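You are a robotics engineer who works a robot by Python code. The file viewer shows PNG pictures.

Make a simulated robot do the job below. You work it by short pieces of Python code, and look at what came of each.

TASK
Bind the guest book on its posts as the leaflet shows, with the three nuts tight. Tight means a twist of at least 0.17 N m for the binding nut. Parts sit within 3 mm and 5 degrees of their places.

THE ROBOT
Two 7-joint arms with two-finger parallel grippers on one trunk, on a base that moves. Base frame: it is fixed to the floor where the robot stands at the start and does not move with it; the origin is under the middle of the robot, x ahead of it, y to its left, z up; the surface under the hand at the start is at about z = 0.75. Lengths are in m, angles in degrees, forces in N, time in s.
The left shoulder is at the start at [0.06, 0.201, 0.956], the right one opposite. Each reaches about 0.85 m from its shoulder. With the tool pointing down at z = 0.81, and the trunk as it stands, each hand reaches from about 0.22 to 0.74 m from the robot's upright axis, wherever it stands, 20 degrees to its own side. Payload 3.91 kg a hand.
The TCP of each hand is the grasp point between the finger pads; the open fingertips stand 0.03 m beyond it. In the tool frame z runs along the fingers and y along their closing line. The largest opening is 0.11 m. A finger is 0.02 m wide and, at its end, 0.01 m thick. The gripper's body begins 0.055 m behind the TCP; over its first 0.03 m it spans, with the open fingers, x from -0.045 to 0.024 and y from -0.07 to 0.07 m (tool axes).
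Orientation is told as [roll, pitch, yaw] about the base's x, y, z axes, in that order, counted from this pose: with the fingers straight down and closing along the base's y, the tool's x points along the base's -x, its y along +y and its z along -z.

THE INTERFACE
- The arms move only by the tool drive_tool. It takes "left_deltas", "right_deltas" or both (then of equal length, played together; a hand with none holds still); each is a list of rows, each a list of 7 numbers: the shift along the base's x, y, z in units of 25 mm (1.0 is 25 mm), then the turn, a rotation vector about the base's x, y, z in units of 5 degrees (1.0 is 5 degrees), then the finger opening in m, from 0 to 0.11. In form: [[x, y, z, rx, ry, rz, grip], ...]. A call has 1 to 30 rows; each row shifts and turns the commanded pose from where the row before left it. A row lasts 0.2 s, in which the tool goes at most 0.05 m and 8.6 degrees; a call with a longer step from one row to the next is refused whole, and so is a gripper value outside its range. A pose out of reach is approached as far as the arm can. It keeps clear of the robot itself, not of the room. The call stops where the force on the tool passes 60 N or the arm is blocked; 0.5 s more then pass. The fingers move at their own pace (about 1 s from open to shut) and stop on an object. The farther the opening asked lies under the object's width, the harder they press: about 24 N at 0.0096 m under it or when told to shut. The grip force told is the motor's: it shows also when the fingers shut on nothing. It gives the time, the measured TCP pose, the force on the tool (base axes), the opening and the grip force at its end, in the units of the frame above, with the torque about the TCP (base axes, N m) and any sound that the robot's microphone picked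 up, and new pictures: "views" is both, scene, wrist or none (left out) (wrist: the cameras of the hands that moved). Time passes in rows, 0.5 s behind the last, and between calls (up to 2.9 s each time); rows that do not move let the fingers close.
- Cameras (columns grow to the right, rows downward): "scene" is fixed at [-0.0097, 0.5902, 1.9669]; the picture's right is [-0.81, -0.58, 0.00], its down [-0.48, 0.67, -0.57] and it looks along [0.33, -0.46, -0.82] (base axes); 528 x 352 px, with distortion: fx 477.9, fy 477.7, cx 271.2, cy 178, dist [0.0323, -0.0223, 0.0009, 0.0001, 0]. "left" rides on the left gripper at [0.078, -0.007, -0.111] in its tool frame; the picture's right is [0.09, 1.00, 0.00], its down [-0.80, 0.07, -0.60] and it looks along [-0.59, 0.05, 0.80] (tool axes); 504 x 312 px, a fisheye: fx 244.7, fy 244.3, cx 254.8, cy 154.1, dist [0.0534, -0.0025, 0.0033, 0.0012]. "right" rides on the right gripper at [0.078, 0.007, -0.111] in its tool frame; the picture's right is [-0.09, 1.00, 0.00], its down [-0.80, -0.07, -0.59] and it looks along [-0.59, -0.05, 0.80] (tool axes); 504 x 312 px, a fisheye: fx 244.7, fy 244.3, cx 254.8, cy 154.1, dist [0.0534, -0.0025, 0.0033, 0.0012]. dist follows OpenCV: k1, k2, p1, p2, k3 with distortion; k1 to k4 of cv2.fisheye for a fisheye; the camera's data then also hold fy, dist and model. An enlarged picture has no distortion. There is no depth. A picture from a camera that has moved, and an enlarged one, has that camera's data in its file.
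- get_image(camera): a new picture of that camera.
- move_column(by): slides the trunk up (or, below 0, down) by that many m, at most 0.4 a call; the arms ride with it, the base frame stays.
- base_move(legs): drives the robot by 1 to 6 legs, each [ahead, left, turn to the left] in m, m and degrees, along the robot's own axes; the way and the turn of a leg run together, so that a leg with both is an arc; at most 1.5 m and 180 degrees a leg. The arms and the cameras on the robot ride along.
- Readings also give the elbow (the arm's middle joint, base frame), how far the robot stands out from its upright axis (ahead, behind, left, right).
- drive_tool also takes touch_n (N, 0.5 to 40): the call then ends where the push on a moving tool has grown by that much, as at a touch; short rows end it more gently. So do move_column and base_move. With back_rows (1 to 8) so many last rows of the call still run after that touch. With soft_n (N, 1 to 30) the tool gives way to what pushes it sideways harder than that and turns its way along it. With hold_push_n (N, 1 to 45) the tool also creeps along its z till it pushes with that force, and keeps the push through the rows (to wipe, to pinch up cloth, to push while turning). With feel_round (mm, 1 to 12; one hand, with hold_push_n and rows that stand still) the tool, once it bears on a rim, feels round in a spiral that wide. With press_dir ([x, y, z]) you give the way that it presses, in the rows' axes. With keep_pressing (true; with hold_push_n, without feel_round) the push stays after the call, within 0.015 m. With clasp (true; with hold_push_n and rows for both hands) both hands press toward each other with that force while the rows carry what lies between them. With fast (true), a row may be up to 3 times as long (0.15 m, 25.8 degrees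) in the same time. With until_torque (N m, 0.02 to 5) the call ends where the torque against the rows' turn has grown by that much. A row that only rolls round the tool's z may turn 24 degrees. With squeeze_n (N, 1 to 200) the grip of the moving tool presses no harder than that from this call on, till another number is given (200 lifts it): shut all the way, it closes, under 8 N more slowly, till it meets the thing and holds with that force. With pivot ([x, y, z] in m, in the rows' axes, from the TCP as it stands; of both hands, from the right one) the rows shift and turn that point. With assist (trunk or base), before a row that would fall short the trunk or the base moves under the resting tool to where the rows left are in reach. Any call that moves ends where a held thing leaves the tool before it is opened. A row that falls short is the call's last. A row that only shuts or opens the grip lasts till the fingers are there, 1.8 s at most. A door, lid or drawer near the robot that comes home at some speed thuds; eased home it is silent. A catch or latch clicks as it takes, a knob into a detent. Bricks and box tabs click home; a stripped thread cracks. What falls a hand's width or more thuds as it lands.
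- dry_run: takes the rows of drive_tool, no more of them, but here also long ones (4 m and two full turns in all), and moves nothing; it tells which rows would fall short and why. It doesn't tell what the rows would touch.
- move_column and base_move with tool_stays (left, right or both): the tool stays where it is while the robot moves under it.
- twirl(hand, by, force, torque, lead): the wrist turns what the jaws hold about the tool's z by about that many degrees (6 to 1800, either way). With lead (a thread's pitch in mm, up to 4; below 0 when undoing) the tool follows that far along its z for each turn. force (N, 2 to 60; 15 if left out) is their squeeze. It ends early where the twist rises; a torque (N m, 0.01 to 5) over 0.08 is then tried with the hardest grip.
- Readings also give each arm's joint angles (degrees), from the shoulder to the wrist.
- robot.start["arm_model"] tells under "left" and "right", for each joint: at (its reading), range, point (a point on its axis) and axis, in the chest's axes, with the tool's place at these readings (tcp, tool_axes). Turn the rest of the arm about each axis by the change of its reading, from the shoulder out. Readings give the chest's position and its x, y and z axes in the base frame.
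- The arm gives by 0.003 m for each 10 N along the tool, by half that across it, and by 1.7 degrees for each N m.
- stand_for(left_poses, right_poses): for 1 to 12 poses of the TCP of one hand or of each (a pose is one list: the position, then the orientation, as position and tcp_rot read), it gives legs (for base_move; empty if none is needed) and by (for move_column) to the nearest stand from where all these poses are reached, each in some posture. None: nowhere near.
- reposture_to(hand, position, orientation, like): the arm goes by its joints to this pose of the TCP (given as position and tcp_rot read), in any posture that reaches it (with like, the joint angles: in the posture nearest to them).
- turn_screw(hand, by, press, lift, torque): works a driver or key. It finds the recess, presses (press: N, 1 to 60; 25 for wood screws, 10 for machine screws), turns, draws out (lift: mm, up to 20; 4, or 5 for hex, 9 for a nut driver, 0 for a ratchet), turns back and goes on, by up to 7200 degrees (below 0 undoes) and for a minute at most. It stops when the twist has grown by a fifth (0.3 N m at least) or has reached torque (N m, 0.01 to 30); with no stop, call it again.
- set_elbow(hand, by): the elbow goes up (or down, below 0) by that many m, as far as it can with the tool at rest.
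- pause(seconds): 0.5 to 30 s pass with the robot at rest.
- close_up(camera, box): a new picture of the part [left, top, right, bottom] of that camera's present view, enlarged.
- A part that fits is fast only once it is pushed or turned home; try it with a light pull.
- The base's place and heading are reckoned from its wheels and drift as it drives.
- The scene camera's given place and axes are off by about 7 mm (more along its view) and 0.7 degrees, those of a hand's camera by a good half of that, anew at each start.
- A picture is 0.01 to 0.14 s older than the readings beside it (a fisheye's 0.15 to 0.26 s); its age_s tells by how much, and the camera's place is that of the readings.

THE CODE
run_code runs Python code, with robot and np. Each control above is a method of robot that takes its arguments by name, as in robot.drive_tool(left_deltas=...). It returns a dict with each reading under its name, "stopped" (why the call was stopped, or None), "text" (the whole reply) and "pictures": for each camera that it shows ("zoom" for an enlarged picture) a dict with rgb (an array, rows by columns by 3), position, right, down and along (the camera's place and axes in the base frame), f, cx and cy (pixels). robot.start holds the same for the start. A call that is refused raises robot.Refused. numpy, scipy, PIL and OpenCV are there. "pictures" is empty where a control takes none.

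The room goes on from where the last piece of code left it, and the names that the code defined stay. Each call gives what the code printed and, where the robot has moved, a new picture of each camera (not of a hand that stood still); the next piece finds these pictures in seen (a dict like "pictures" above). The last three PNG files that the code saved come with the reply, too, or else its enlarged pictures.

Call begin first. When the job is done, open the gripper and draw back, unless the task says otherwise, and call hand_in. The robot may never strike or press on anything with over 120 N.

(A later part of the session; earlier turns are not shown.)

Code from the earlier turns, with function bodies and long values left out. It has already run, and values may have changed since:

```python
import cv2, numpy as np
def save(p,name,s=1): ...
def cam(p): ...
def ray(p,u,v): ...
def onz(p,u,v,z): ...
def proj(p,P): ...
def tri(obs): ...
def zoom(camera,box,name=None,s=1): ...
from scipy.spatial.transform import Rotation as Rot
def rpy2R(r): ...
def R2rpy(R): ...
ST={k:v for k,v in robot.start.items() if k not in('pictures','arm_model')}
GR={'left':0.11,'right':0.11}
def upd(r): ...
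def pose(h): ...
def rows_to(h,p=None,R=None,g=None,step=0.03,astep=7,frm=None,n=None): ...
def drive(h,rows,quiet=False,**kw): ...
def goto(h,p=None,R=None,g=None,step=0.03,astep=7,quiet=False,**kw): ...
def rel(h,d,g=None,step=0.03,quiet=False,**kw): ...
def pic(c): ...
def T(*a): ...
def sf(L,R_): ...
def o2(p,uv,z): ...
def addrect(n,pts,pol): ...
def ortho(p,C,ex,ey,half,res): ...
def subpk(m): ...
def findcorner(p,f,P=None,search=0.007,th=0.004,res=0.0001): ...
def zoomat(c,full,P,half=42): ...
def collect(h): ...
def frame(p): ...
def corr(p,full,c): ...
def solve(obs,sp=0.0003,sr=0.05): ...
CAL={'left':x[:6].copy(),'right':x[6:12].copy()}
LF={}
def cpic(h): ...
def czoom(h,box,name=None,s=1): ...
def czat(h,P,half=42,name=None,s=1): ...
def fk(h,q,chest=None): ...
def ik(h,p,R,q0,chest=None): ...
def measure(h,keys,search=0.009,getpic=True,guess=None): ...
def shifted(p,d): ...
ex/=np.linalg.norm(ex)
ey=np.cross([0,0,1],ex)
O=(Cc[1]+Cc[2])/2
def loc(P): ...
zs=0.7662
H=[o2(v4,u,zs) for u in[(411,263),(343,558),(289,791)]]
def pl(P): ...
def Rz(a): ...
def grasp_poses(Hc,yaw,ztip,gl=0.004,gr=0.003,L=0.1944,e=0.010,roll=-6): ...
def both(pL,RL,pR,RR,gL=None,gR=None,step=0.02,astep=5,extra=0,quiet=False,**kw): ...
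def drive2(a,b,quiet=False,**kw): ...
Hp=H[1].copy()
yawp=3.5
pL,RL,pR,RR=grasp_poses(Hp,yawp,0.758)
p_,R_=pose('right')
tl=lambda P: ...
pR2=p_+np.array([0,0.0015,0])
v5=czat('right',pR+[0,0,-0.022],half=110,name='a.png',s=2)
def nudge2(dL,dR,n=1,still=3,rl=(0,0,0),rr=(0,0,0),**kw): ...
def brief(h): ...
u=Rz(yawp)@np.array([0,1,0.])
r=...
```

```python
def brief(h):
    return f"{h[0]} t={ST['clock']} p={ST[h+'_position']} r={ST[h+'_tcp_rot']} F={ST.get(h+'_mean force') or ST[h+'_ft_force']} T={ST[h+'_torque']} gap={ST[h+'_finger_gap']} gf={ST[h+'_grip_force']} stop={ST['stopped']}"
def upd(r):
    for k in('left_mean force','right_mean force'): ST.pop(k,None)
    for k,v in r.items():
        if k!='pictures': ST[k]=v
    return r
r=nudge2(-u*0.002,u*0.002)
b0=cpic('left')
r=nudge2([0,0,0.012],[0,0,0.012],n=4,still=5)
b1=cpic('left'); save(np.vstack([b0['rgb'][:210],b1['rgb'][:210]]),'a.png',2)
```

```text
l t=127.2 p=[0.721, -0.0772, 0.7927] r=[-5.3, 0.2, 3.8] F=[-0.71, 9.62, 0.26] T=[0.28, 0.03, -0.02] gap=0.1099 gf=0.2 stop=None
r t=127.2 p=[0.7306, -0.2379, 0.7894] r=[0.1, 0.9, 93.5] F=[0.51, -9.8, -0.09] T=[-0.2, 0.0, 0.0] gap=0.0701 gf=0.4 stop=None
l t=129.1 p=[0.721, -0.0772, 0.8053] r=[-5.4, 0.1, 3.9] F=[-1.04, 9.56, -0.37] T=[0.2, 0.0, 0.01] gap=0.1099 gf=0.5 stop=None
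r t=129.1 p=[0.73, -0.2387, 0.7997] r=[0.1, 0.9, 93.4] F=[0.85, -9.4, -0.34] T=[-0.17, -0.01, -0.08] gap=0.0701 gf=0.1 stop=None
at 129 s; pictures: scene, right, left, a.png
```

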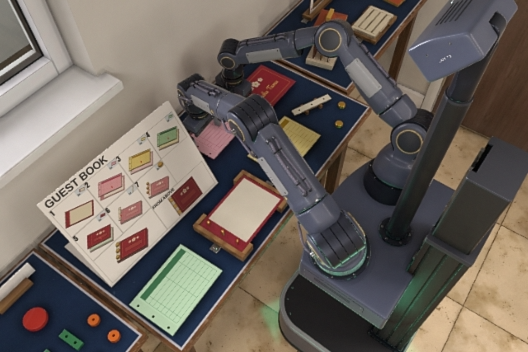

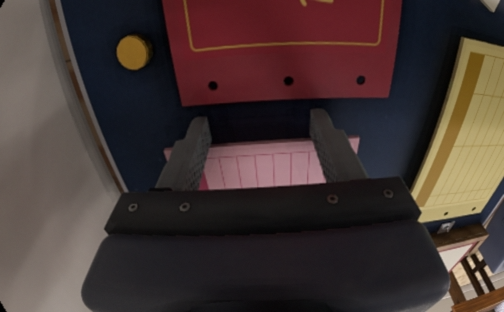

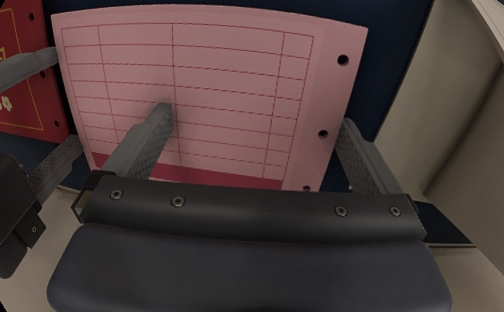

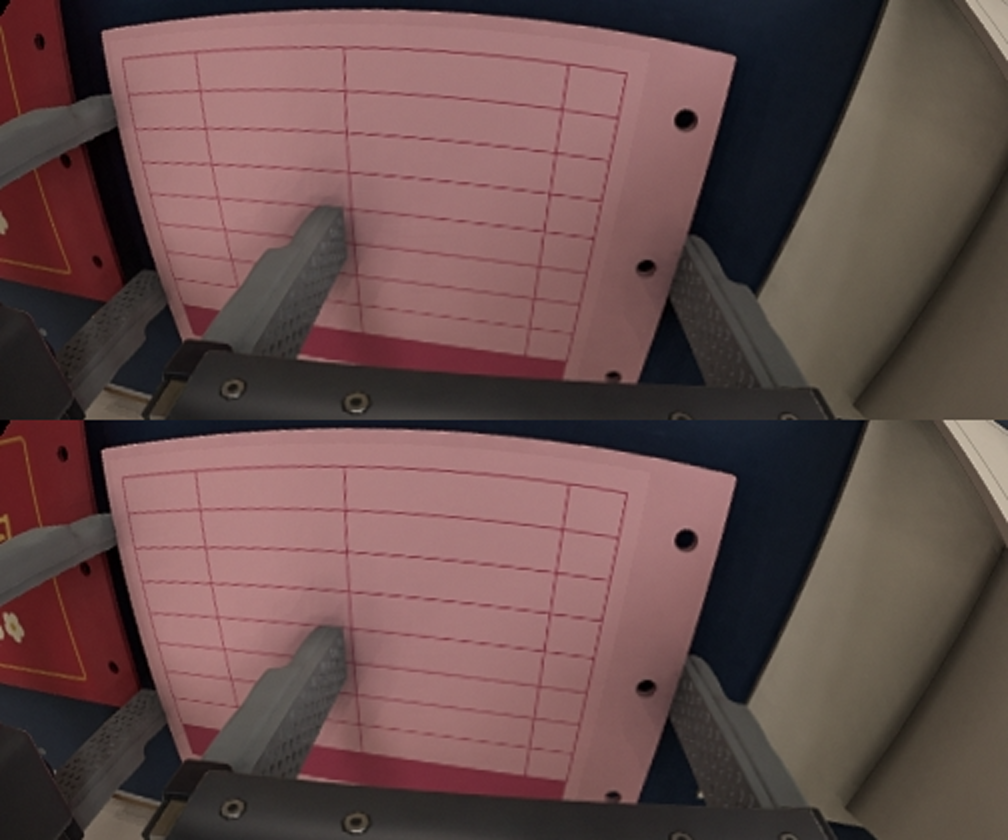

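```python
def rigid(d,rv=(0,0,0),c=None,step=0.005,still=3,astep=0.5,**kw):
    d=np.array(d,float);rv=np.array(rv,float)
    pl_,pr_=pose('left')[0],pose('right')[0]
    if c is None:c=(pl_+pr_)/2
    Rm=Rot.from_rotvec(rv,degrees=True).as_matrix()-np.eye(3)
    n=int(max(1,np.ceil(np.linalg.norm(d)/step),np.ceil(np.linalg.norm(rv)/astep))); assert n+still<=30
    return nudge2(d+Rm@(pl_-c),d+Rm@(pr_-c),n=n,still=still,rl=rv,rr=rv,**kw)
def squeeze(): return (ST['left_mean force'][1]-ST['right_mean force'][1])/2
def carry(d,rv=(0,0,0),chunk=0.07,want=10,step=0.005):
    d=np.array(d,float);m=int(max(1,np.ceil(np.linalg.norm(d)/chunk)))
    for i in range(m):
        r=rigid(d/m,np.array(rv)/m,quiet=True,step=step); s_=squeeze()
        print(ST['left_position'],ST['left_mean force'],ST['right_mean force'],r['stopped'])
        if r['stopped'] or s_<3: return False
        if abs(s_-want)>1.5:
            k=np.clip((want-s_)/0.8/2000,-0.002,0.002); nudge2([0,-k,0],[0,k,0],quiet=True)
    return True
carry([0,0,0.015]) and carry([0,-0.015,0.025]) and carry([-0.26,0,0])
print(brief('left'));print(brief('right'));print(ST['left_joint angles'],ST['right_joint angles'])
```

```text
[0.7211, -0.0773, 0.8202] [-0.51, 8.87, -0.31] [0.54, -9.13, -0.29] None
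[0.7216, -0.0921, 0.8449] [-1.01, 9.78, -0.11] [0.95, -9.62, 0.15] None
[0.6561, -0.0926, 0.8459] [-0.78, 10.32, -0.48] [0.8, -10.47, -0.18] None
[0.5907, -0.0925, 0.8446] [-1.36, 11.33, 0.17] [1.03, -11.37, -1.08] None
[0.5265, -0.0935, 0.8448] [-1.41, 12.82, -0.28] [1.15, -12.69, -0.16] None
[0.462, -0.0929, 0.8458] [-0.79, 10.83, -0.41] [0.99, -10.72, -0.34] None
l t=146.4 p=[0.462, -0.0929, 0.8458] r=[-5.2, 0.2, 3.7] F=[-0.79, 10.83, -0.41] T=[0.28, 0.04, 0.0] gap=0.1099 gf=0.3 stop=None
r t=146.4 p=[0.4689, -0.2518, 0.8403] r=[0.2, 1.0, 93.5] F=[0.99, -10.72, -0.34] T=[-0.28, -0.03, -0.1] gap=0.0701 gf=0.5 stop=None
[-46.0, 30.1, -20.1, 117.2, -5.0, 41.1, 35.7] [-9.4, 25.0, 12.3, 119.6, -33.5, 49.1, -47.5]
at 146 s; pictures: scene, right, left
```

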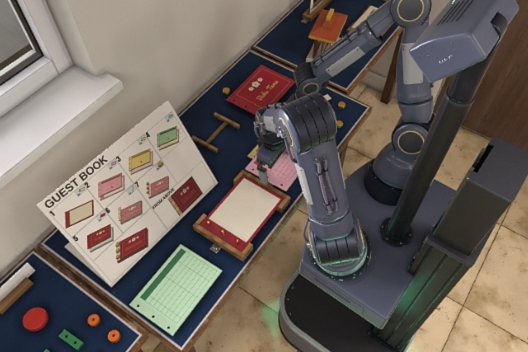

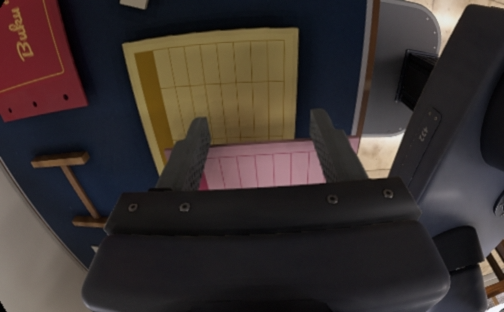

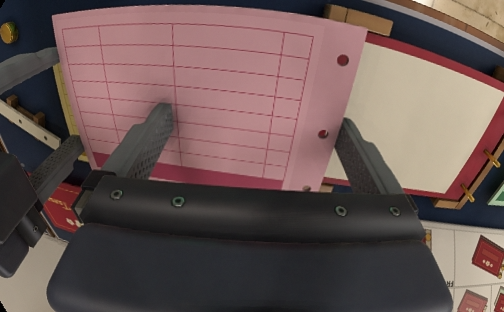

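```python
POST=np.array([O+ex*a+ey*0.0176+np.array([0,0,0.0274]) for a in(-0.05,0,0.05)]); print(POST)
carry([0,0.172,0],rv=(0,0,-1.7))
print(brief('left'));print(brief('right'))
EX=np.array([1.,0,0]);EY=np.array([0,1.,0])
def tile(ims,cols=3):
    h=max(i.shape[0] for i in ims);w=max(i.shape[1] for i in ims)
    ims=[np.pad(i,((0,h-i.shape[0]+4),(0,w-i.shape[1]+4),(0,0))) for i in ims]
    while len(ims)%cols: ims.append(ims[0]*0)
    return np.vstack([np.hstack(ims[i:i+cols]) for i in range(0,len(ims),cols)])
def circfit(z,P,r,search=0.004,res=0.00005,cap=3.0,mark=True):
    im,g=ortho(z,np.array(P),EX,EY,search+r+0.001,res); f=cv2.GaussianBlur(im.astype(np.float32),(0,0),2.0)
    gx=cv2.Sobel(f,cv2.CV_32F,1,0)/8;gy=cv2.Sobel(f,cv2.CV_32F,0,1)/8
    n=int(search/res);c=len(g)//2;sc=np.zeros((2*n+1,2*n+1),np.float32)
    for a in np.linspace(0,2*np.pi,90,endpoint=False):
        d=np.linalg.norm(gx*np.cos(a)+gy*np.sin(a),axis=2); d=np.tanh(d/cap)
        i=c+int(round(r/res*np.cos(a)));j=c+int(round(r/res*np.sin(a)))
        sc+=d[j-n:j+n+1,i-n:i+n+1]
    sc=cv2.GaussianBlur(sc,(0,0),1.5)/90; i,j,s_=subpk(sc)
    Q=np.array(P)+(i-n)*res*EX+(j-n)*res*EY
    v=im.copy(); 
    for a in np.linspace(0,2*np.pi,24,endpoint=False): cv2.circle(v,(int(round(c+i-n+r/res*np.cos(a))),int(round(c+j-n+r/res*np.sin(a)))),1,(0,255,255),-1)
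    return Q,s_,v
def look_holes(Hg,h='left',r=0.0035,**kw):
    out=[];vs=[]
    for P_ in Hg:
        z=czat(h,P_,half=30); Q,s_,v=circfit(z,P_,r,**kw); out.append(Q);vs.append(v); print(' ',Q,round(s_,2))
    return np.array(out),vs
HT=rpy2R([-5.4,0.1,3.85]).T@(np.array(H)-np.array([0.7208,-0.0772,0.7929])).T  # holes in left tool frame
def holes_now():
    p_,R_=pose('left'); return (R_@HT).T+p_
cpic('left')
Hm,vs=look_holes(holes_now()); Pm,vp=look_holes(POST+[0.001,0,0],r=0.0016,search=0.005)
save(tile(vs+vp),'a.png')
```

```text
[[0.4078 0.1527 0.7987]
 [0.4578 0.1543 0.7987]
 [0.5077 0.1558 0.7987]]
[0.4608, -0.0347, 0.8455] [-1.2, 9.6, -0.69] [0.72, -9.23, -0.16] None
[0.4621, 0.0215, 0.846] [-1.37, 9.23, -0.63] [1.58, -9.48, -0.51] None
[0.4643, 0.082, 0.8456] [-2.28, 10.05, -0.27] [2.01, -9.49, -0.49] None
l t=155.7 p=[0.4643, 0.082, 0.8456] r=[-5.3, -0.1, 2.2] F=[-2.28, 10.05, -0.27] T=[0.3, 0.03, 0.0] gap=0.1099 gf=0.2 stop=None
r t=155.7 p=[0.4668, -0.0806, 0.84] r=[0.3, 1.1, 91.4] F=[2.01, -9.49, -0.49] T=[-0.22, -0.07, -0.34] gap=0.0699 gf=0.7 stop=None
  [0.4123 0.1219 0.8188] 0.94
  [0.462  0.1227 0.819 ] 0.88
  [0.5112 0.1238 0.8191] 0.88
  [0.4087 0.152  0.7987] 0.76
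  [0.4582 0.1536 0.7987] 0.77
  [0.5077 0.1552 0.7987] 0.98
at 156 s; pictures: scene, right, left, a.png
```

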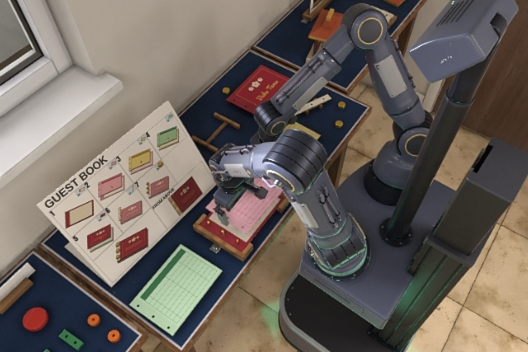

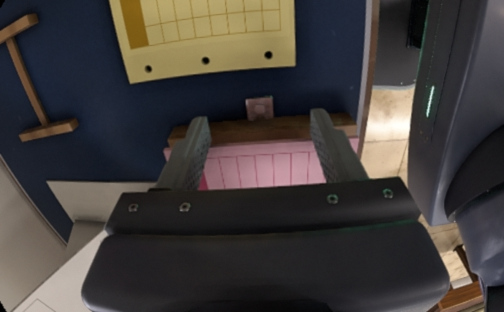

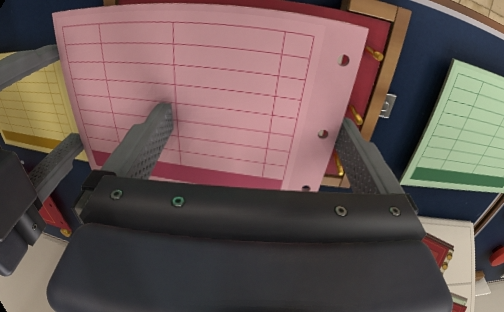

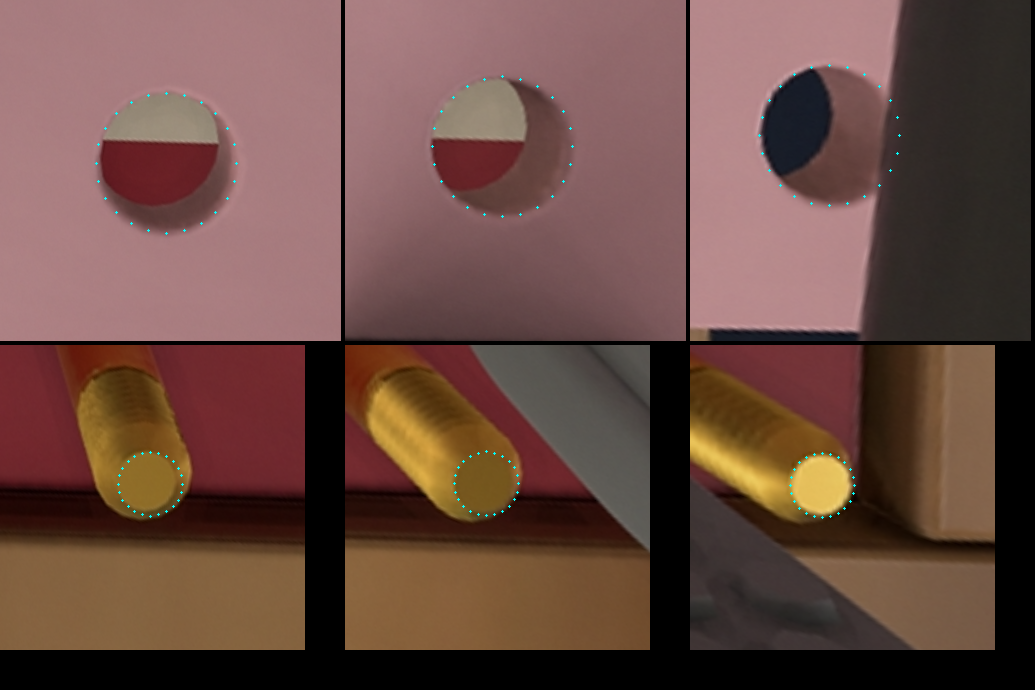

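```python
def rescale(Q,h='left'):
    c=corr(LF[h],LF[h],CAL[h])['position']; k=0.1/np.linalg.norm((Q[2]-Q[0])[:2]); return c+(Q-c)*k
def yaw_of(Q): d=Q[2]-Q[0]; return np.degrees(np.arctan2(d[1],d[0]))
Hs=rescale(Hm);Ps=rescale(Pm); print(Hs,Ps,yaw_of(Hs),yaw_of(Ps))
def shift_sheet(d,dyaw,Hc,turn=True,**kw):
    # move the sheet by d and turn it about its middle hole
    pl_,pr_=pose('left')[0],pose('right')[0]
    Rm=Rz(dyaw)-np.eye(3); n=int(max(1,np.ceil(np.linalg.norm(d)/0.004)))
    rv=(0,0,dyaw) if turn else (0,0,0)
    cl=pl_ if turn else Hc
    return nudge2(d+Rm@(cl-Hc),d+Rm@(pr_-Hc),n=n,still=4,rl=rv,rr=rv,**kw)
d=Ps.mean(0)-Hs.mean(0); print(d)
dz=d[2]+0.004+0.003
shift_sheet(np.array([d[0],0,0]),yaw_of(Ps)-yaw_of(Hs),Hs[1],turn=False)
cpic('left')
Hm,vs=look_holes(holes_now()); Pm,vp=look_holes(POST+[0.001,0,0],r=0.0015,search=0.005)
Hs=rescale(Hm);Ps=rescale(Pm); print(Hs,Ps,yaw_of(Hs),yaw_of(Ps),Ps.mean(0)-Hs.mean(0))
```

```text
[[0.4126 0.1223 0.8174]
 [0.4628 0.1231 0.8176]
 [0.5125 0.1242 0.8177]] [[0.4089 0.1527 0.7973]
 [0.4589 0.1542 0.7973]
 [0.5089 0.1559 0.7973]] 1.0836699782294636 1.8400922461170581
[-0.0037  0.0311 -0.0203]
l t=156.8 p=[0.4602, 0.0818, 0.8457] r=[-5.4, 0.0, 2.0] F=[-0.71, 9.88, -0.52] T=[0.28, 0.05, 0.02] gap=0.1099 gf=0.0 stop=None
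r t=156.8 p=[0.4653, -0.0789, 0.8405] r=[0.2, 1.1, 92.0] F=[0.69, -9.96, -0.26] T=[-0.24, 0.0, -0.05] gap=0.0699 gf=0.6 stop=None
  [0.4092 0.1222 0.8189] 0.94
  [0.4594 0.1237 0.819 ] 0.88
  [0.5092 0.1253 0.8191] 0.88
  [0.4082 0.1528 0.7987] 0.79
  [0.4582 0.1545 0.7987] 0.8
  [0.5082 0.1562 0.7987] 1.0
[[0.4091 0.1222 0.819 ]
 [0.4593 0.1237 0.8191]
 [0.5091 0.1253 0.8192]] [[0.4081 0.1528 0.7989]
 [0.4581 0.1545 0.7989]
 [0.5081 0.1561 0.7989]] 1.7525835871208193 1.910243403045004 [-0.0011  0.0307 -0.0202]
at 157 s; pictures: scene, left, 378_zoom.png, 379_zoom.png, 380_zoom.png
```

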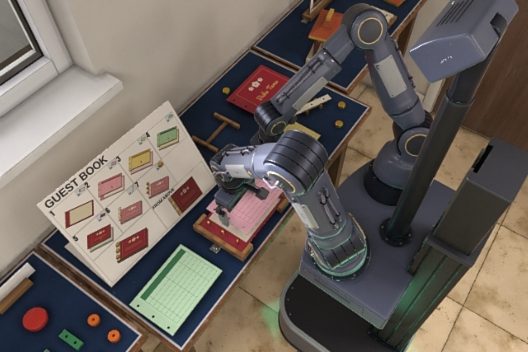

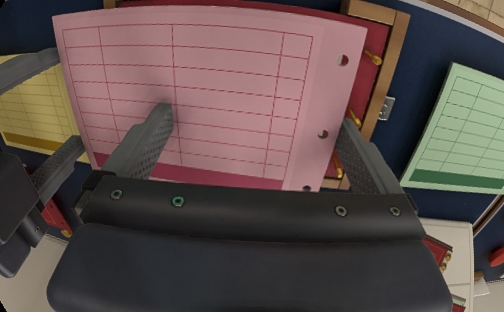

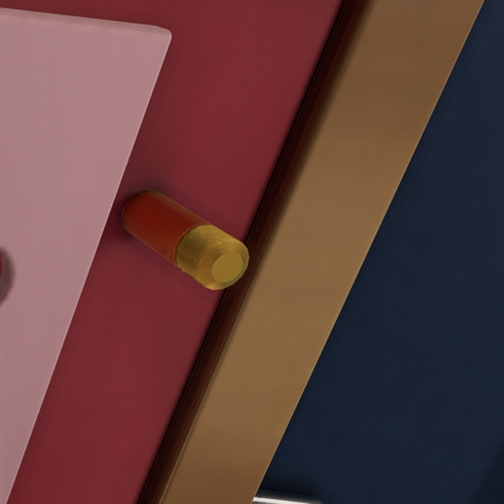

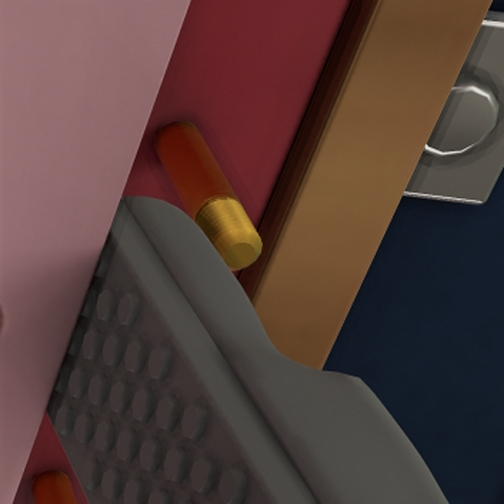

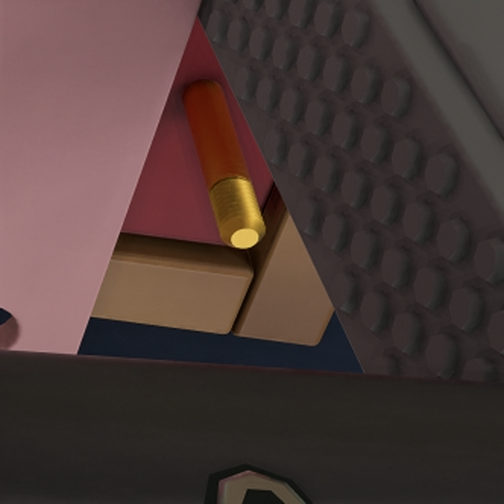

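```python
shift_sheet(np.array([-0.0011,0.0307,0]),0.15,Hs[1],turn=False,quiet=True)
rigid([0,0,-0.0145],step=0.003,still=4)
def through(zoff,r=0.0035,name='a.png'):
    cpic('left'); Hm,vs=look_holes(holes_now(),r=r); Hs=rescale(Hm); 
    Pm,vp=look_holes(Hs[:2]-[0,0,zoff],r=0.0015,search=0.002)
    print('post-hole',np.round((Pm-Hs[:2])*1000,1),'hole z',Hs[:,2]); save(tile(vs+[cv2.resize(v,None,fx=1.8,fy=1.8) for v in vp]),name); return Hs,Pm
Hs,Pm=through(0.0057)
```

```text
l t=161.2 p=[0.4603, 0.1101, 0.8315] r=[-5.3, -0.1, 2.0] F=[-0.9, 11.27, -0.4] T=[0.29, 0.02, 0.01] gap=0.1099 gf=0.3 stop=None
r t=161.2 p=[0.4635, -0.0486, 0.8253] r=[0.3, 1.3, 91.6] F=[1.03, -11.55, -0.38] T=[-0.25, 0.0, -0.1] gap=0.0699 gf=1.2 stop=None
  [0.4089 0.1525 0.8047] 0.99
  [0.4589 0.1536 0.8049] 0.96
  [0.5084 0.1548 0.805 ] 0.86
  [0.4094 0.1536 0.7983] 0.7
  [0.4613 0.1535 0.7985] -1
post-hole [[ 0.4  0.8 -5.7]
 [ 2.  -0.3 -5.7]] hole z [0.804  0.8042 0.8043]
at 161 s; pictures: scene, right, left, a.png
```

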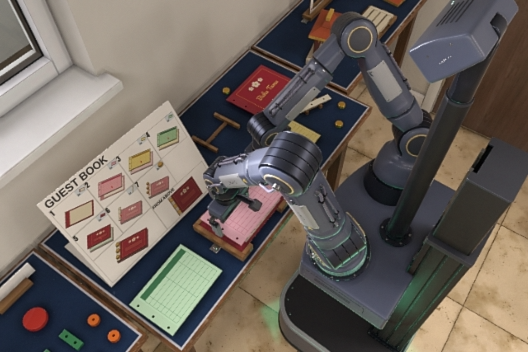

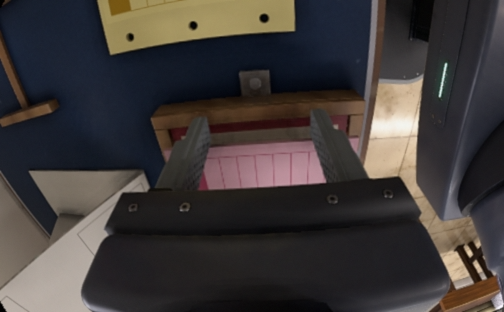

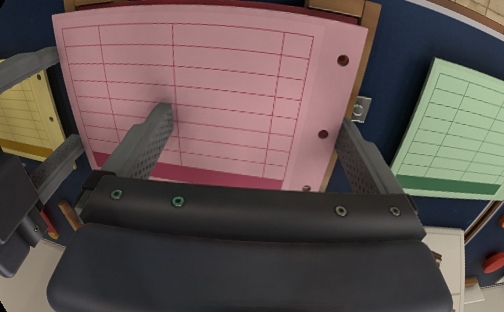

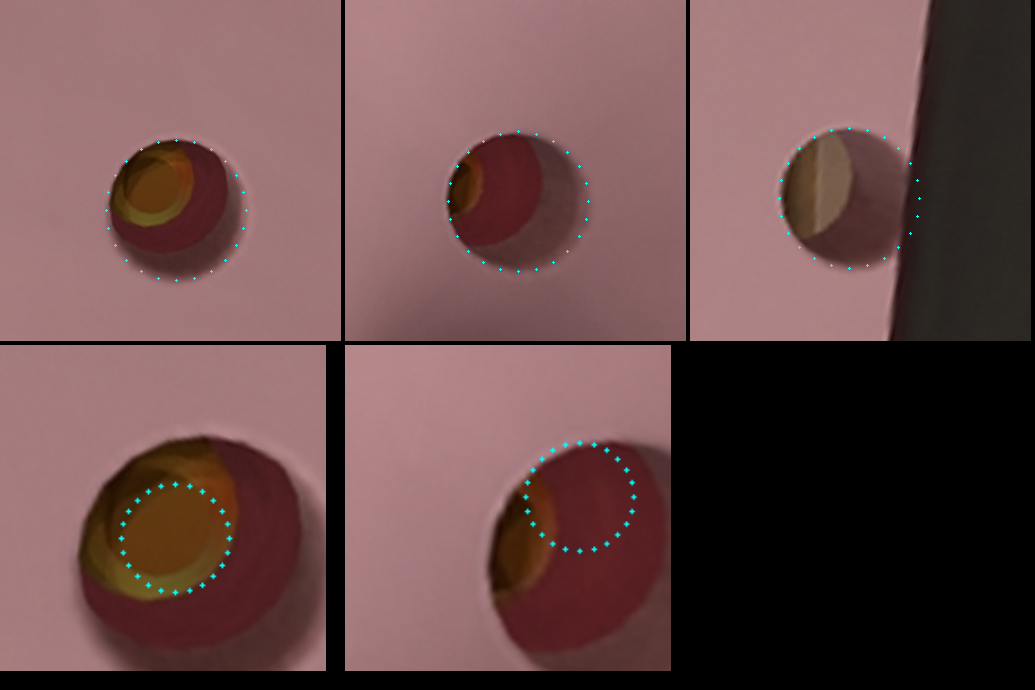

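```python
shift_sheet(np.array([-0.0003,0.0009,0]),0.4,Hs[1],turn=False)
r=rigid([0,0,-0.007],step=0.001,still=3,touch_n=2.5)
Hs,Pm=through(-0.001)
```

```text
l t=162.3 p=[0.4595, 0.1122, 0.8305] r=[-5.3, -0.1, 2.0] F=[-0.35, 11.61, -0.51] T=[0.31, 0.04, -0.01] gap=0.1099 gf=0.3 stop=None
r t=162.3 p=[0.4638, -0.0475, 0.8253] r=[0.3, 1.3, 91.9] F=[0.43, -11.74, 0.09] T=[-0.29, 0.02, -0.01] gap=0.0699 gf=1.1 stop=None
l t=164.5 p=[0.4592, 0.1129, 0.8244] r=[-5.4, -0.1, 1.9] F=[-0.36, 9.22, -0.33] T=[0.29, 0.02, -0.01] gap=0.1099 gf=0.7 stop=None
r t=164.5 p=[0.464, -0.0486, 0.8181] r=[0.3, 1.1, 91.8] F=[0.47, -9.52, -0.23] T=[-0.22, 0.01, -0.04] gap=0.0699 gf=0.8 stop=None
  [0.4074 0.1548 0.7975] 1.0
  [0.4572 0.1561 0.7977] 0.99
  [0.5065 0.1576 0.7979] 0.85
  [0.4076 0.154  0.7973] 0.73
  [0.4576 0.1557 0.7975] 0.89
post-hole [[-0.1 -1.1  1. ]
 [-0.2 -0.8  1. ]] hole z [0.7963 0.7965 0.7966]
at 165 s; pictures: scene, right, left, a.png
```

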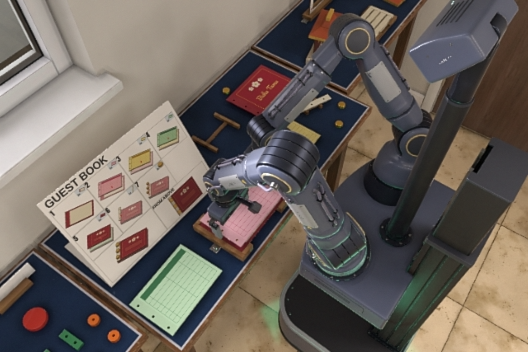

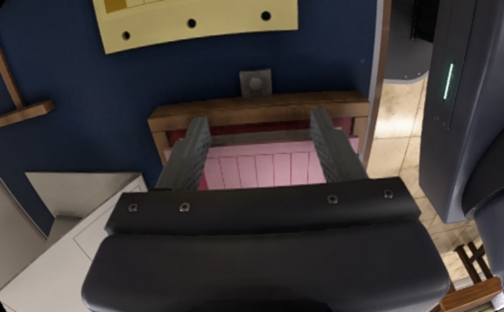

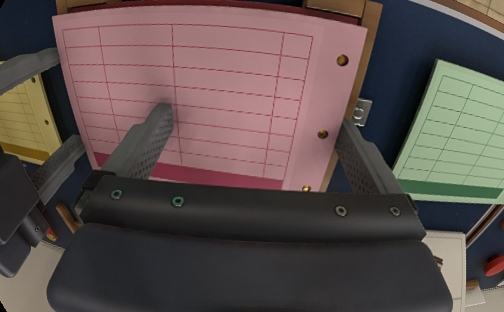

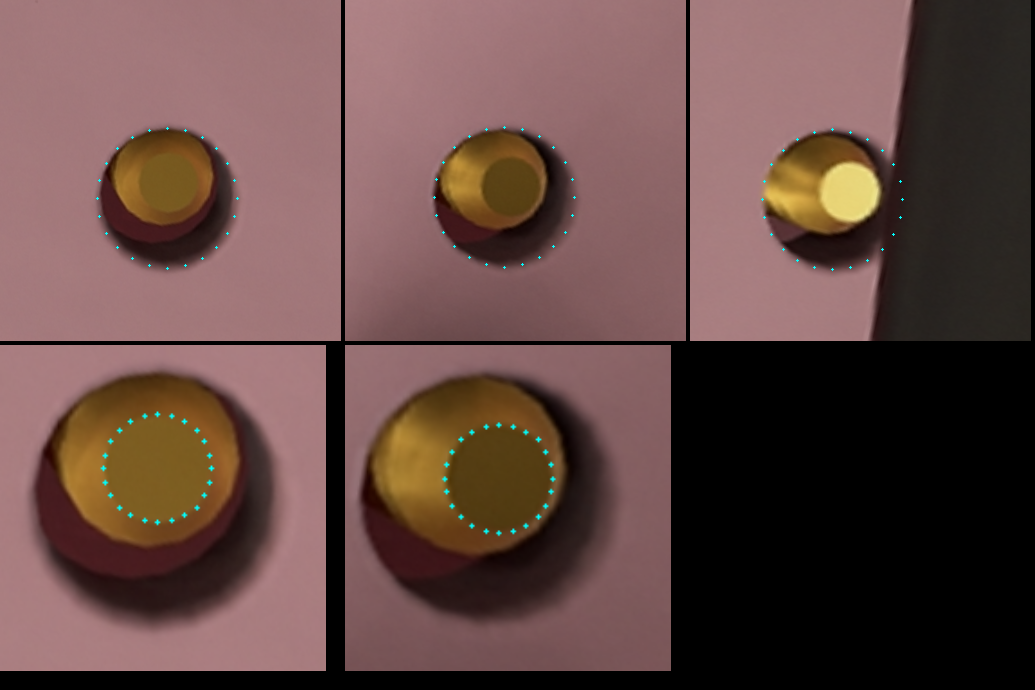

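```python
ub=Rz(1.85)@np.array([0,1,0.])
rigid([0,-0.0006,0],quiet=True)
r=rigid([0,0,-0.012],step=0.001,still=3,touch_n=2.5)
print(r['text'][-300:])
r=nudge2(ub*0.0045,-ub*0.0045,n=6)
r=nudge2(ub*0.005,-ub*0.005,n=12,still=4); print([l for l in r['text'].split('\n') if 'sound' in l or 'heard' in l])
```

```text
l t=168.7 p=[0.4609, 0.1126, 0.813] r=[-5.5, -0.1, 2.0] F=[-0.3, 11.04, 0.99] T=[0.0, -0.02, -0.05] gap=0.1099 gf=0.0 stop=stopped in row 14 (right hand): the force on the tool changed by as much as was asked; the commanded pose now lies on the row's line, as far along as the tool got
r t=168.7 p=[0.4652, -0.0496, 0.8073] r=[0.3, 1.4, 91.8] F=[-0.2, -11.78, 0.08] T=[-0.06, 0.02, 0.0] gap=0.0703 gf=0.6 stop=stopped in row 14 (right hand): the force on the tool changed by as much as was asked; the commanded pose now lies on the row's line, as far along as the tool got
.34, 0.297]
chest position: [0.106, -0.1292, 0.9568]
chest axes: [[1.0, -0.0039, -0.0017], [0.0039, 1.0, -0.0008], [0.0017, 0.0008, 1.0]]
stopped in row 14 (right hand): the force on the tool changed by as much as was asked; the commanded pose now lies on the row's line, as far along as the tool got
l t=170.9 p=[0.4596, 0.1166, 0.811] r=[-5.6, -0.1, 2.0] F=[-0.05, -0.05, -0.09] T=[-0.03, -0.01, 0.01] gap=0.1099 gf=0.1 stop=None
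r t=170.9 p=[0.4658, -0.0525, 0.8064] r=[0.3, 1.1, 92.1] F=[0.07, 1.33, 1.61] T=[0.04, -0.07, 0.01] gap=0.0702 gf=0.1 stop=None
l t=174.8 p=[0.4603, 0.1191, 0.8127] r=[-5.6, -0.1, 2.0] F=[0.03, -0.05, -0.28] T=[-0.02, -0.01, 0.0] gap=0.1099 gf=0.1 stop=None
r t=174.8 p=[0.4655, -0.0577, 0.8069] r=[0.3, 1.1, 92.1] F=[-0.26, 0.88, 0.91] T=[0.09, -0.11, 0.05] gap=0.0702 gf=0.0 stop=None
[]
at 175 s; pictures: scene, right, left
```

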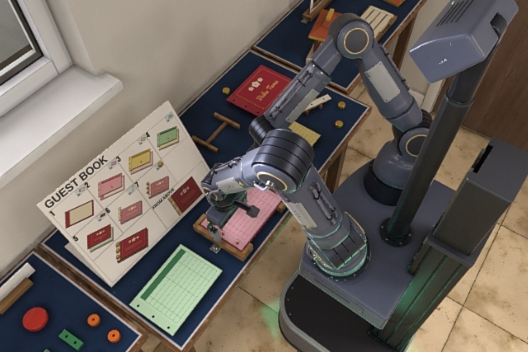

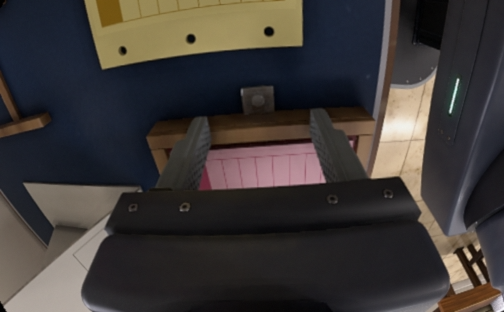

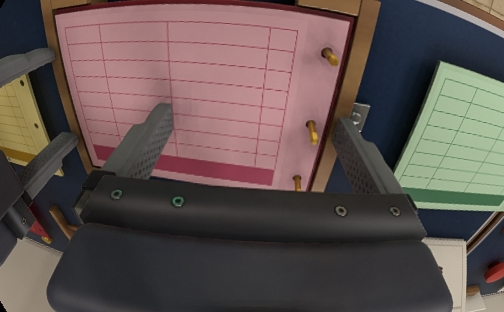

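```python
rigid([0,0,0.07],step=0.01)
cpic('left'); v=czat('left',[0.458,0.06,0.775],half=125,name='a.png',s=2)
```

```text
l t=177.1 p=[0.4607, 0.12, 0.8829] r=[-5.6, -0.1, 2.0] F=[-0.01, 0.07, 0.12] T=[0.01, -0.03, -0.02] gap=0.1099 gf=0.1 stop=None
r t=177.1 p=[0.4632, -0.0589, 0.876] r=[0.4, 1.1, 92.0] F=[0.03, -0.05, 0.1] T=[0.01, 0.0, 0.0] gap=0.0702 gf=0.1 stop=None
at 177 s; pictures: scene, right, left, a.png
```

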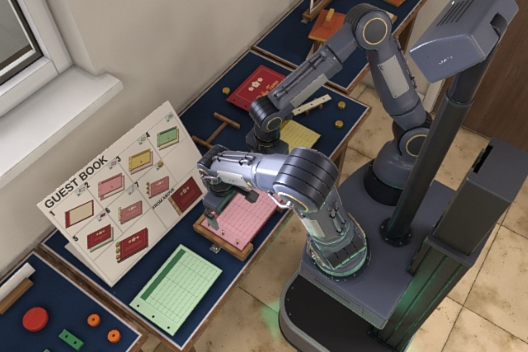

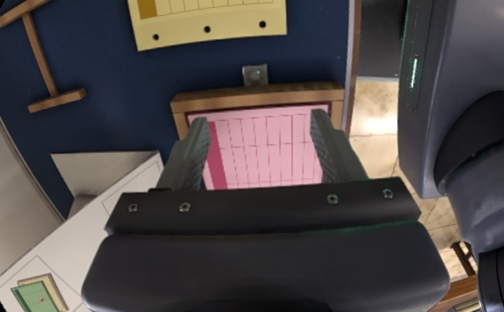

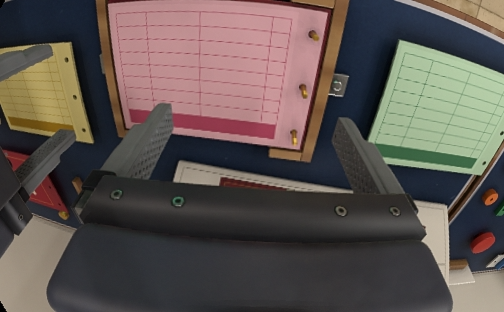

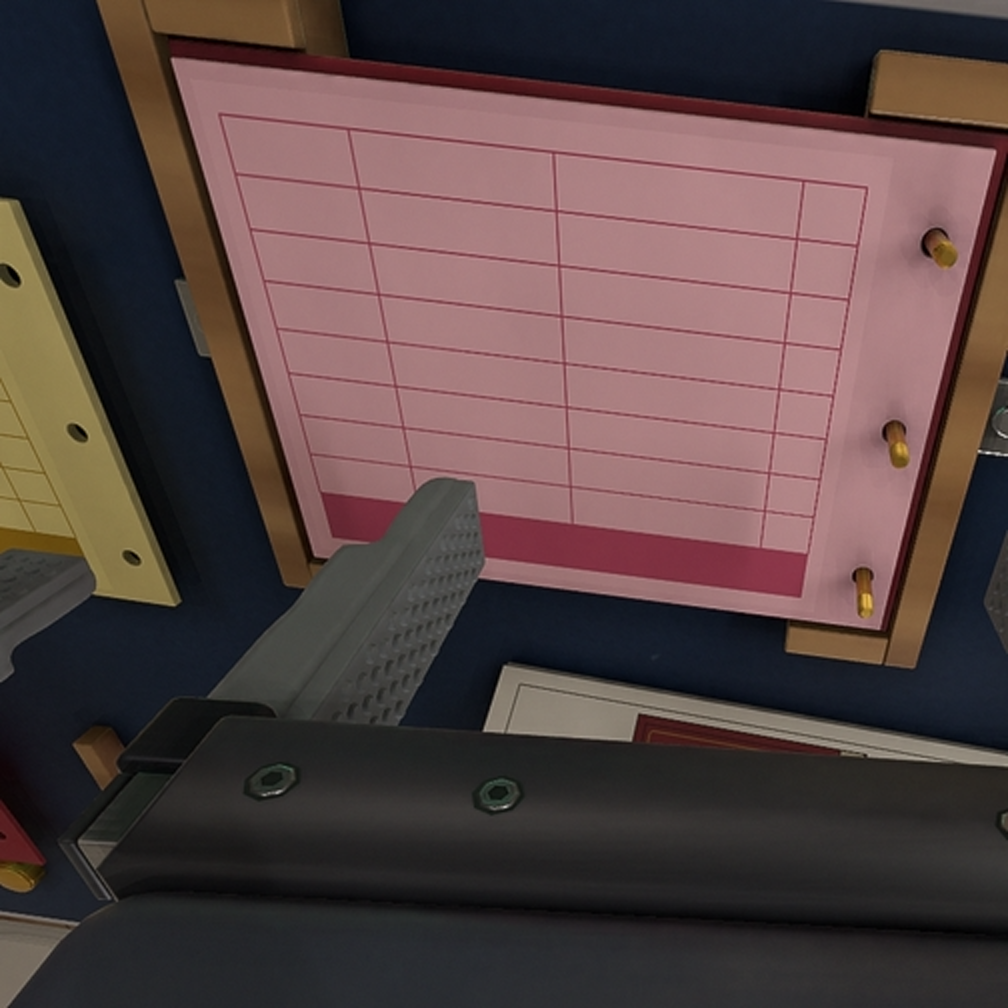

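```python
Hy=np.array([0.507,-0.117,zs]);yawy=0.8
pL,RL,pR,RR=grasp_poses(Hy,yawy,0.759)
both(pL+[0,0,0.05],RL,pR+[0,0,0.05],RR,gR=0.06,step=0.025)
upd(robot.pause(seconds=0.5))
def guess_holes(Hc,yaw): return np.array([Hc+Rz(yaw)@np.array([a,0,0]) for a in(-0.05,0,0.05)])
cpic('left'); Hm,vs=look_holes(guess_holes(Hy,yawy),search=0.007); Hs=rescale(Hm); print(Hs,yaw_of(Hs)); save(tile(vs),'a.png')
cpic('right'); v5=czat('right',pR+[0,-0.02,-0.022],half=110,name='b.png',s=2)
```

```text
l t=180.7 p=[0.5072, -0.1551, 0.844] r=[-5.6, 0.0, 1.0] F=[0.0, -0.5, -0.3] T=[-0.01, 0.02, 0.01] gap=0.1099 gf=0.2 stop=None
r t=180.7 p=[0.5132, -0.3244, 0.8381] r=[-0.1, -0.1, 91.0] F=[-0.7, 0.3, -0.6] T=[0.01, -0.02, 0.01] gap=0.0598 gf=0.1 stop=None
  [ 0.4573 -0.1191  0.7662] 0.99
  [ 0.5072 -0.1184  0.7662] 0.98
  [ 0.5572 -0.1177  0.7662] 0.98
[[ 0.4573 -0.1191  0.7661]
 [ 0.5072 -0.1184  0.7661]
 [ 0.5573 -0.1177  0.7661]] 0.7898207065033551
at 181 s; pictures: scene, right, left, a.png, b.png
```

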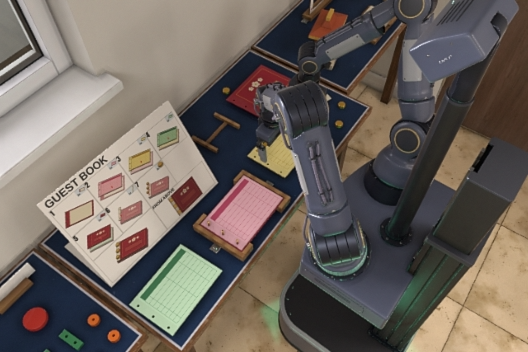

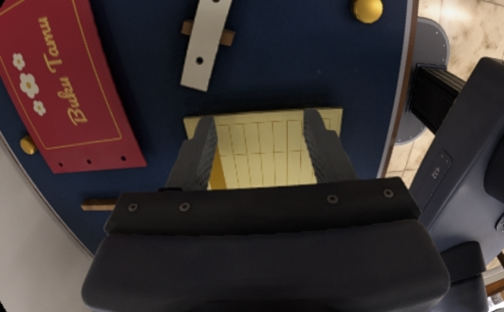

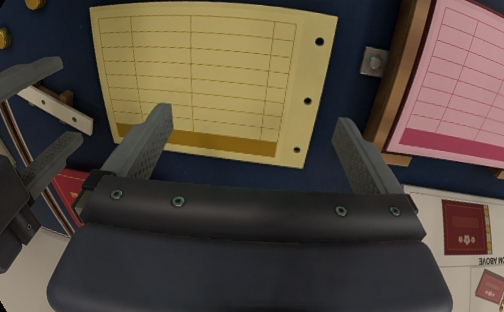

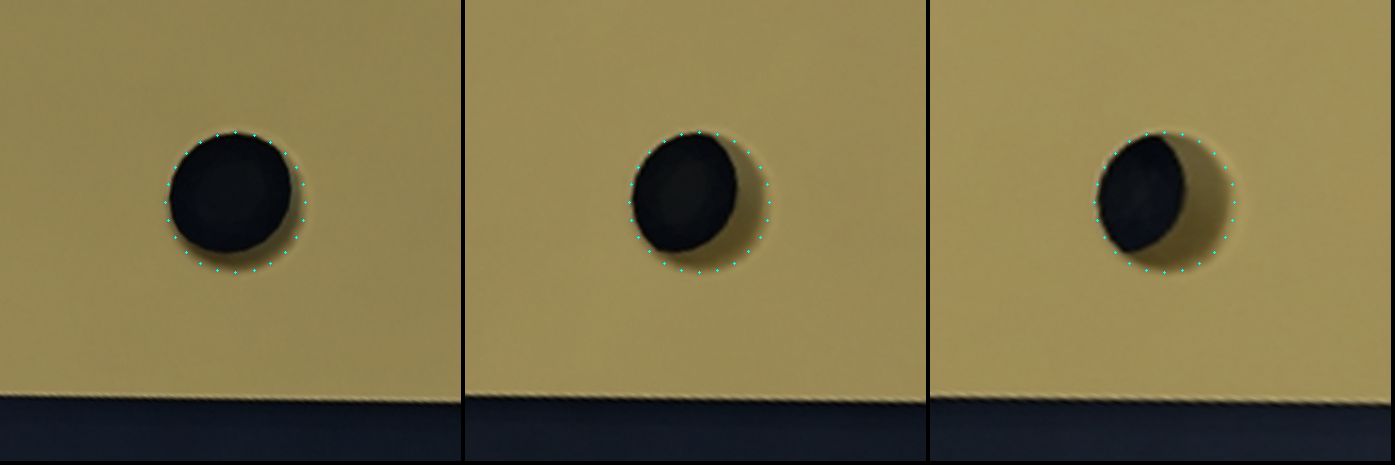

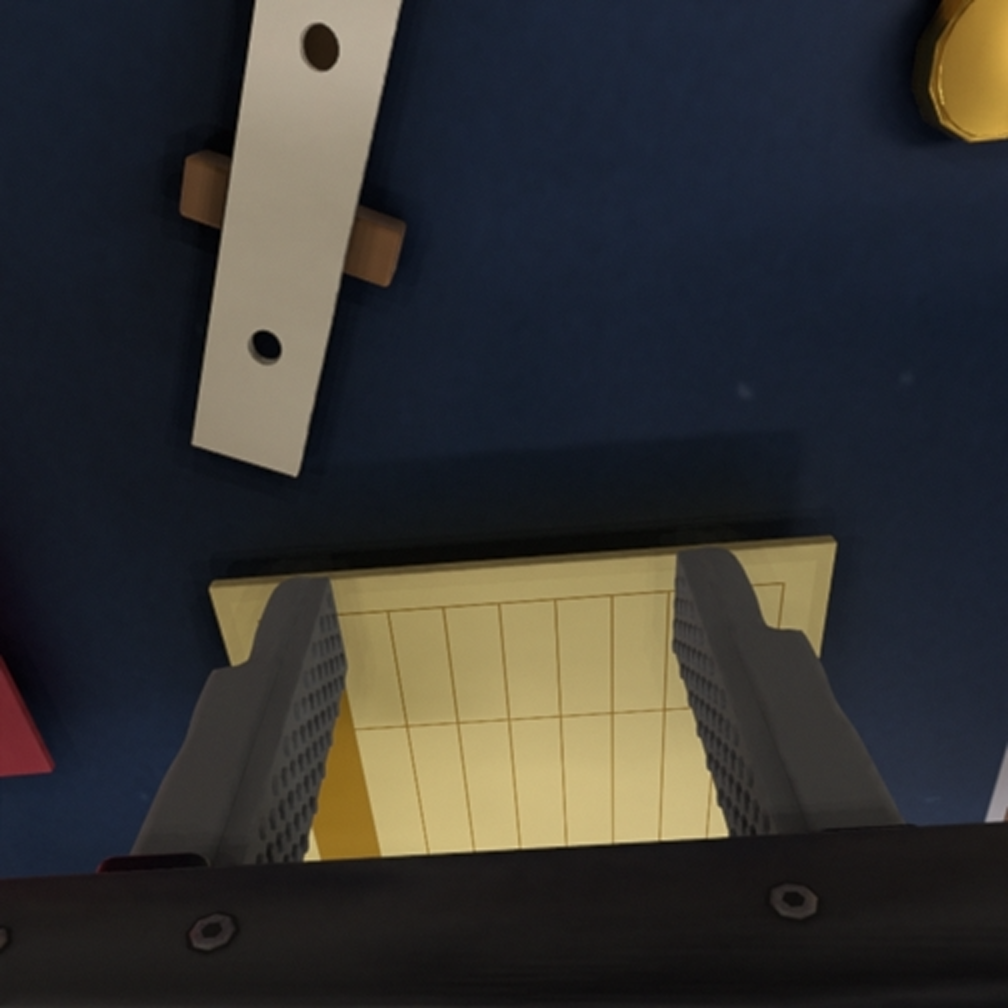

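```python
Hy=Hs[1].copy();yawy=yaw_of(Hs); Hy3=Hs.copy()
pL,RL,pR,RR=grasp_poses(Hy,yawy,0.759)
cs=[o2(v5,u,0.765) for u in[(296,477),(192,444)]]; print(cs,[np.round(RR.T@(c-pR)*1000,1) for c in cs])
print('edge',[np.round(RR.T@(o2(v5,u,zs)-pR)*1000,1) for u in[(209,589),(836,545)]])
def clasp(pL,RL,pR,RR,yaw,H3,want=10):
    global HT
    both(pL+[0,0,0.016],RL,pR+[0,0,0.016],RR,step=0.01,extra=2,quiet=True)
    r=both(pL,RL,pR,RR,step=0.002,extra=3,touch_n=3)
    if r['stopped']: return False
    u=Rz(yaw)@np.array([0,1,0.])
    nudge2(-u*0.004,u*0.003,n=3)
    for i in range(6):
        s_=squeeze()
        if s_>want-1: break
        k=min(0.002,(want-s_)/0.8/2000); nudge2(-u*k,u*k,quiet=True)
    print(brief('left'));print(brief('right'))
    p_,R_=pose('left'); HT=R_.T@(H3-p_).T
    return True
ok=all((RR.T@(c-pR))[0]>0.0125 or abs((RR.T@(c-pR))[1])>0.045 for c in cs)
if ok and clasp(pL,RL,pR,RR,yawy,Hy3):
    b0=cpic('left'); rigid([0,0,0.012],step=0.003); b1=cpic('left'); save(np.vstack([b0['rgb'][:210],b1['rgb'][:210]]),'a.png',2)
```

```text
[array([ 0.5544, -0.3332,  0.765 ]), array([ 0.5746, -0.3418,  0.765 ])] [array([  8.1, -44.2,  24. ]), array([ 16.9, -64.3,  24. ])]
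edge [array([-16.1, -69.2,  22.8]), array([-16.5,  72. ,  22.8])]
at 181 s; pictures: none, as the robot has not moved
```

```python
drive('right',[[0]*6+[0.05]]*3)
if clasp(pL,RL,pR,RR,yawy,Hy3):
    b0=cpic('left'); rigid([0,0,0.012],step=0.003); b1=cpic('left'); save(np.vstack([b0['rgb'][:210],b1['rgb'][:210]]),'a.png',2)
```

```text
r t=182.3 p=[0.5135, -0.3241, 0.8384] r=[0.1, 0.0, 90.5] F=[0.03, -0.04, -0.11] T=[-0.02, -0.02, -0.01] gap=0.05 gf=0.0 stop=None
l t=186.2 p=[0.5071, -0.1573, 0.7936] r=[-6.3, 0.1, 0.6] F=[-0.23, 0.06, 0.13] T=[0.01, -0.02, 0.03] gap=0.1099 gf=0.1 stop=None
r t=186.2 p=[0.5105, -0.325, 0.7877] r=[0.2, -0.2, 91.1] F=[0.05, -0.11, 0.06] T=[-0.05, 0.0, 0.0] gap=0.05 gf=0.0 stop=None
l t=187.5 p=[0.5082, -0.1603, 0.794] r=[-6.2, 0.1, 0.6] F=[-0.16, -0.23, 0.09] T=[0.01, 0.0, 0.01] gap=0.1099 gf=0.1 stop=None
r t=187.5 p=[0.5112, -0.3224, 0.7879] r=[0.2, -0.2, 91.1] F=[-0.07, -0.04, -0.28] T=[0.0, 0.0, -0.02] gap=0.05 gf=0.0 stop=None
l t=190.2 p=[0.5077, -0.1612, 0.7926] r=[-5.4, 0.1, 0.8] F=[0.14, 10.12, -0.5] T=[0.26, -0.01, 0.01] gap=0.1099 gf=0.6 stop=None
r t=190.2 p=[0.5089, -0.3217, 0.788] r=[0.2, 0.3, 91.0] F=[-0.6, -10.31, -0.13] T=[-0.2, -0.02, 0.01] gap=0.0503 gf=0.4 stop=None
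l t=191.7 p=[0.5075, -0.1603, 0.8042] r=[-5.4, 0.1, 0.8] F=[0.82, 10.66, -0.1] T=[0.24, -0.01, 0.01] gap=0.1099 gf=0.4 stop=None
r t=191.7 p=[0.5105, -0.3211, 0.7993] r=[0.3, 0.4, 91.0] F=[-0.62, -10.83, -0.72] T=[-0.23, 0.01, 0.06] gap=0.0503 gf=0.0 stop=None
at 192 s; pictures: scene, right, left, a.png
```

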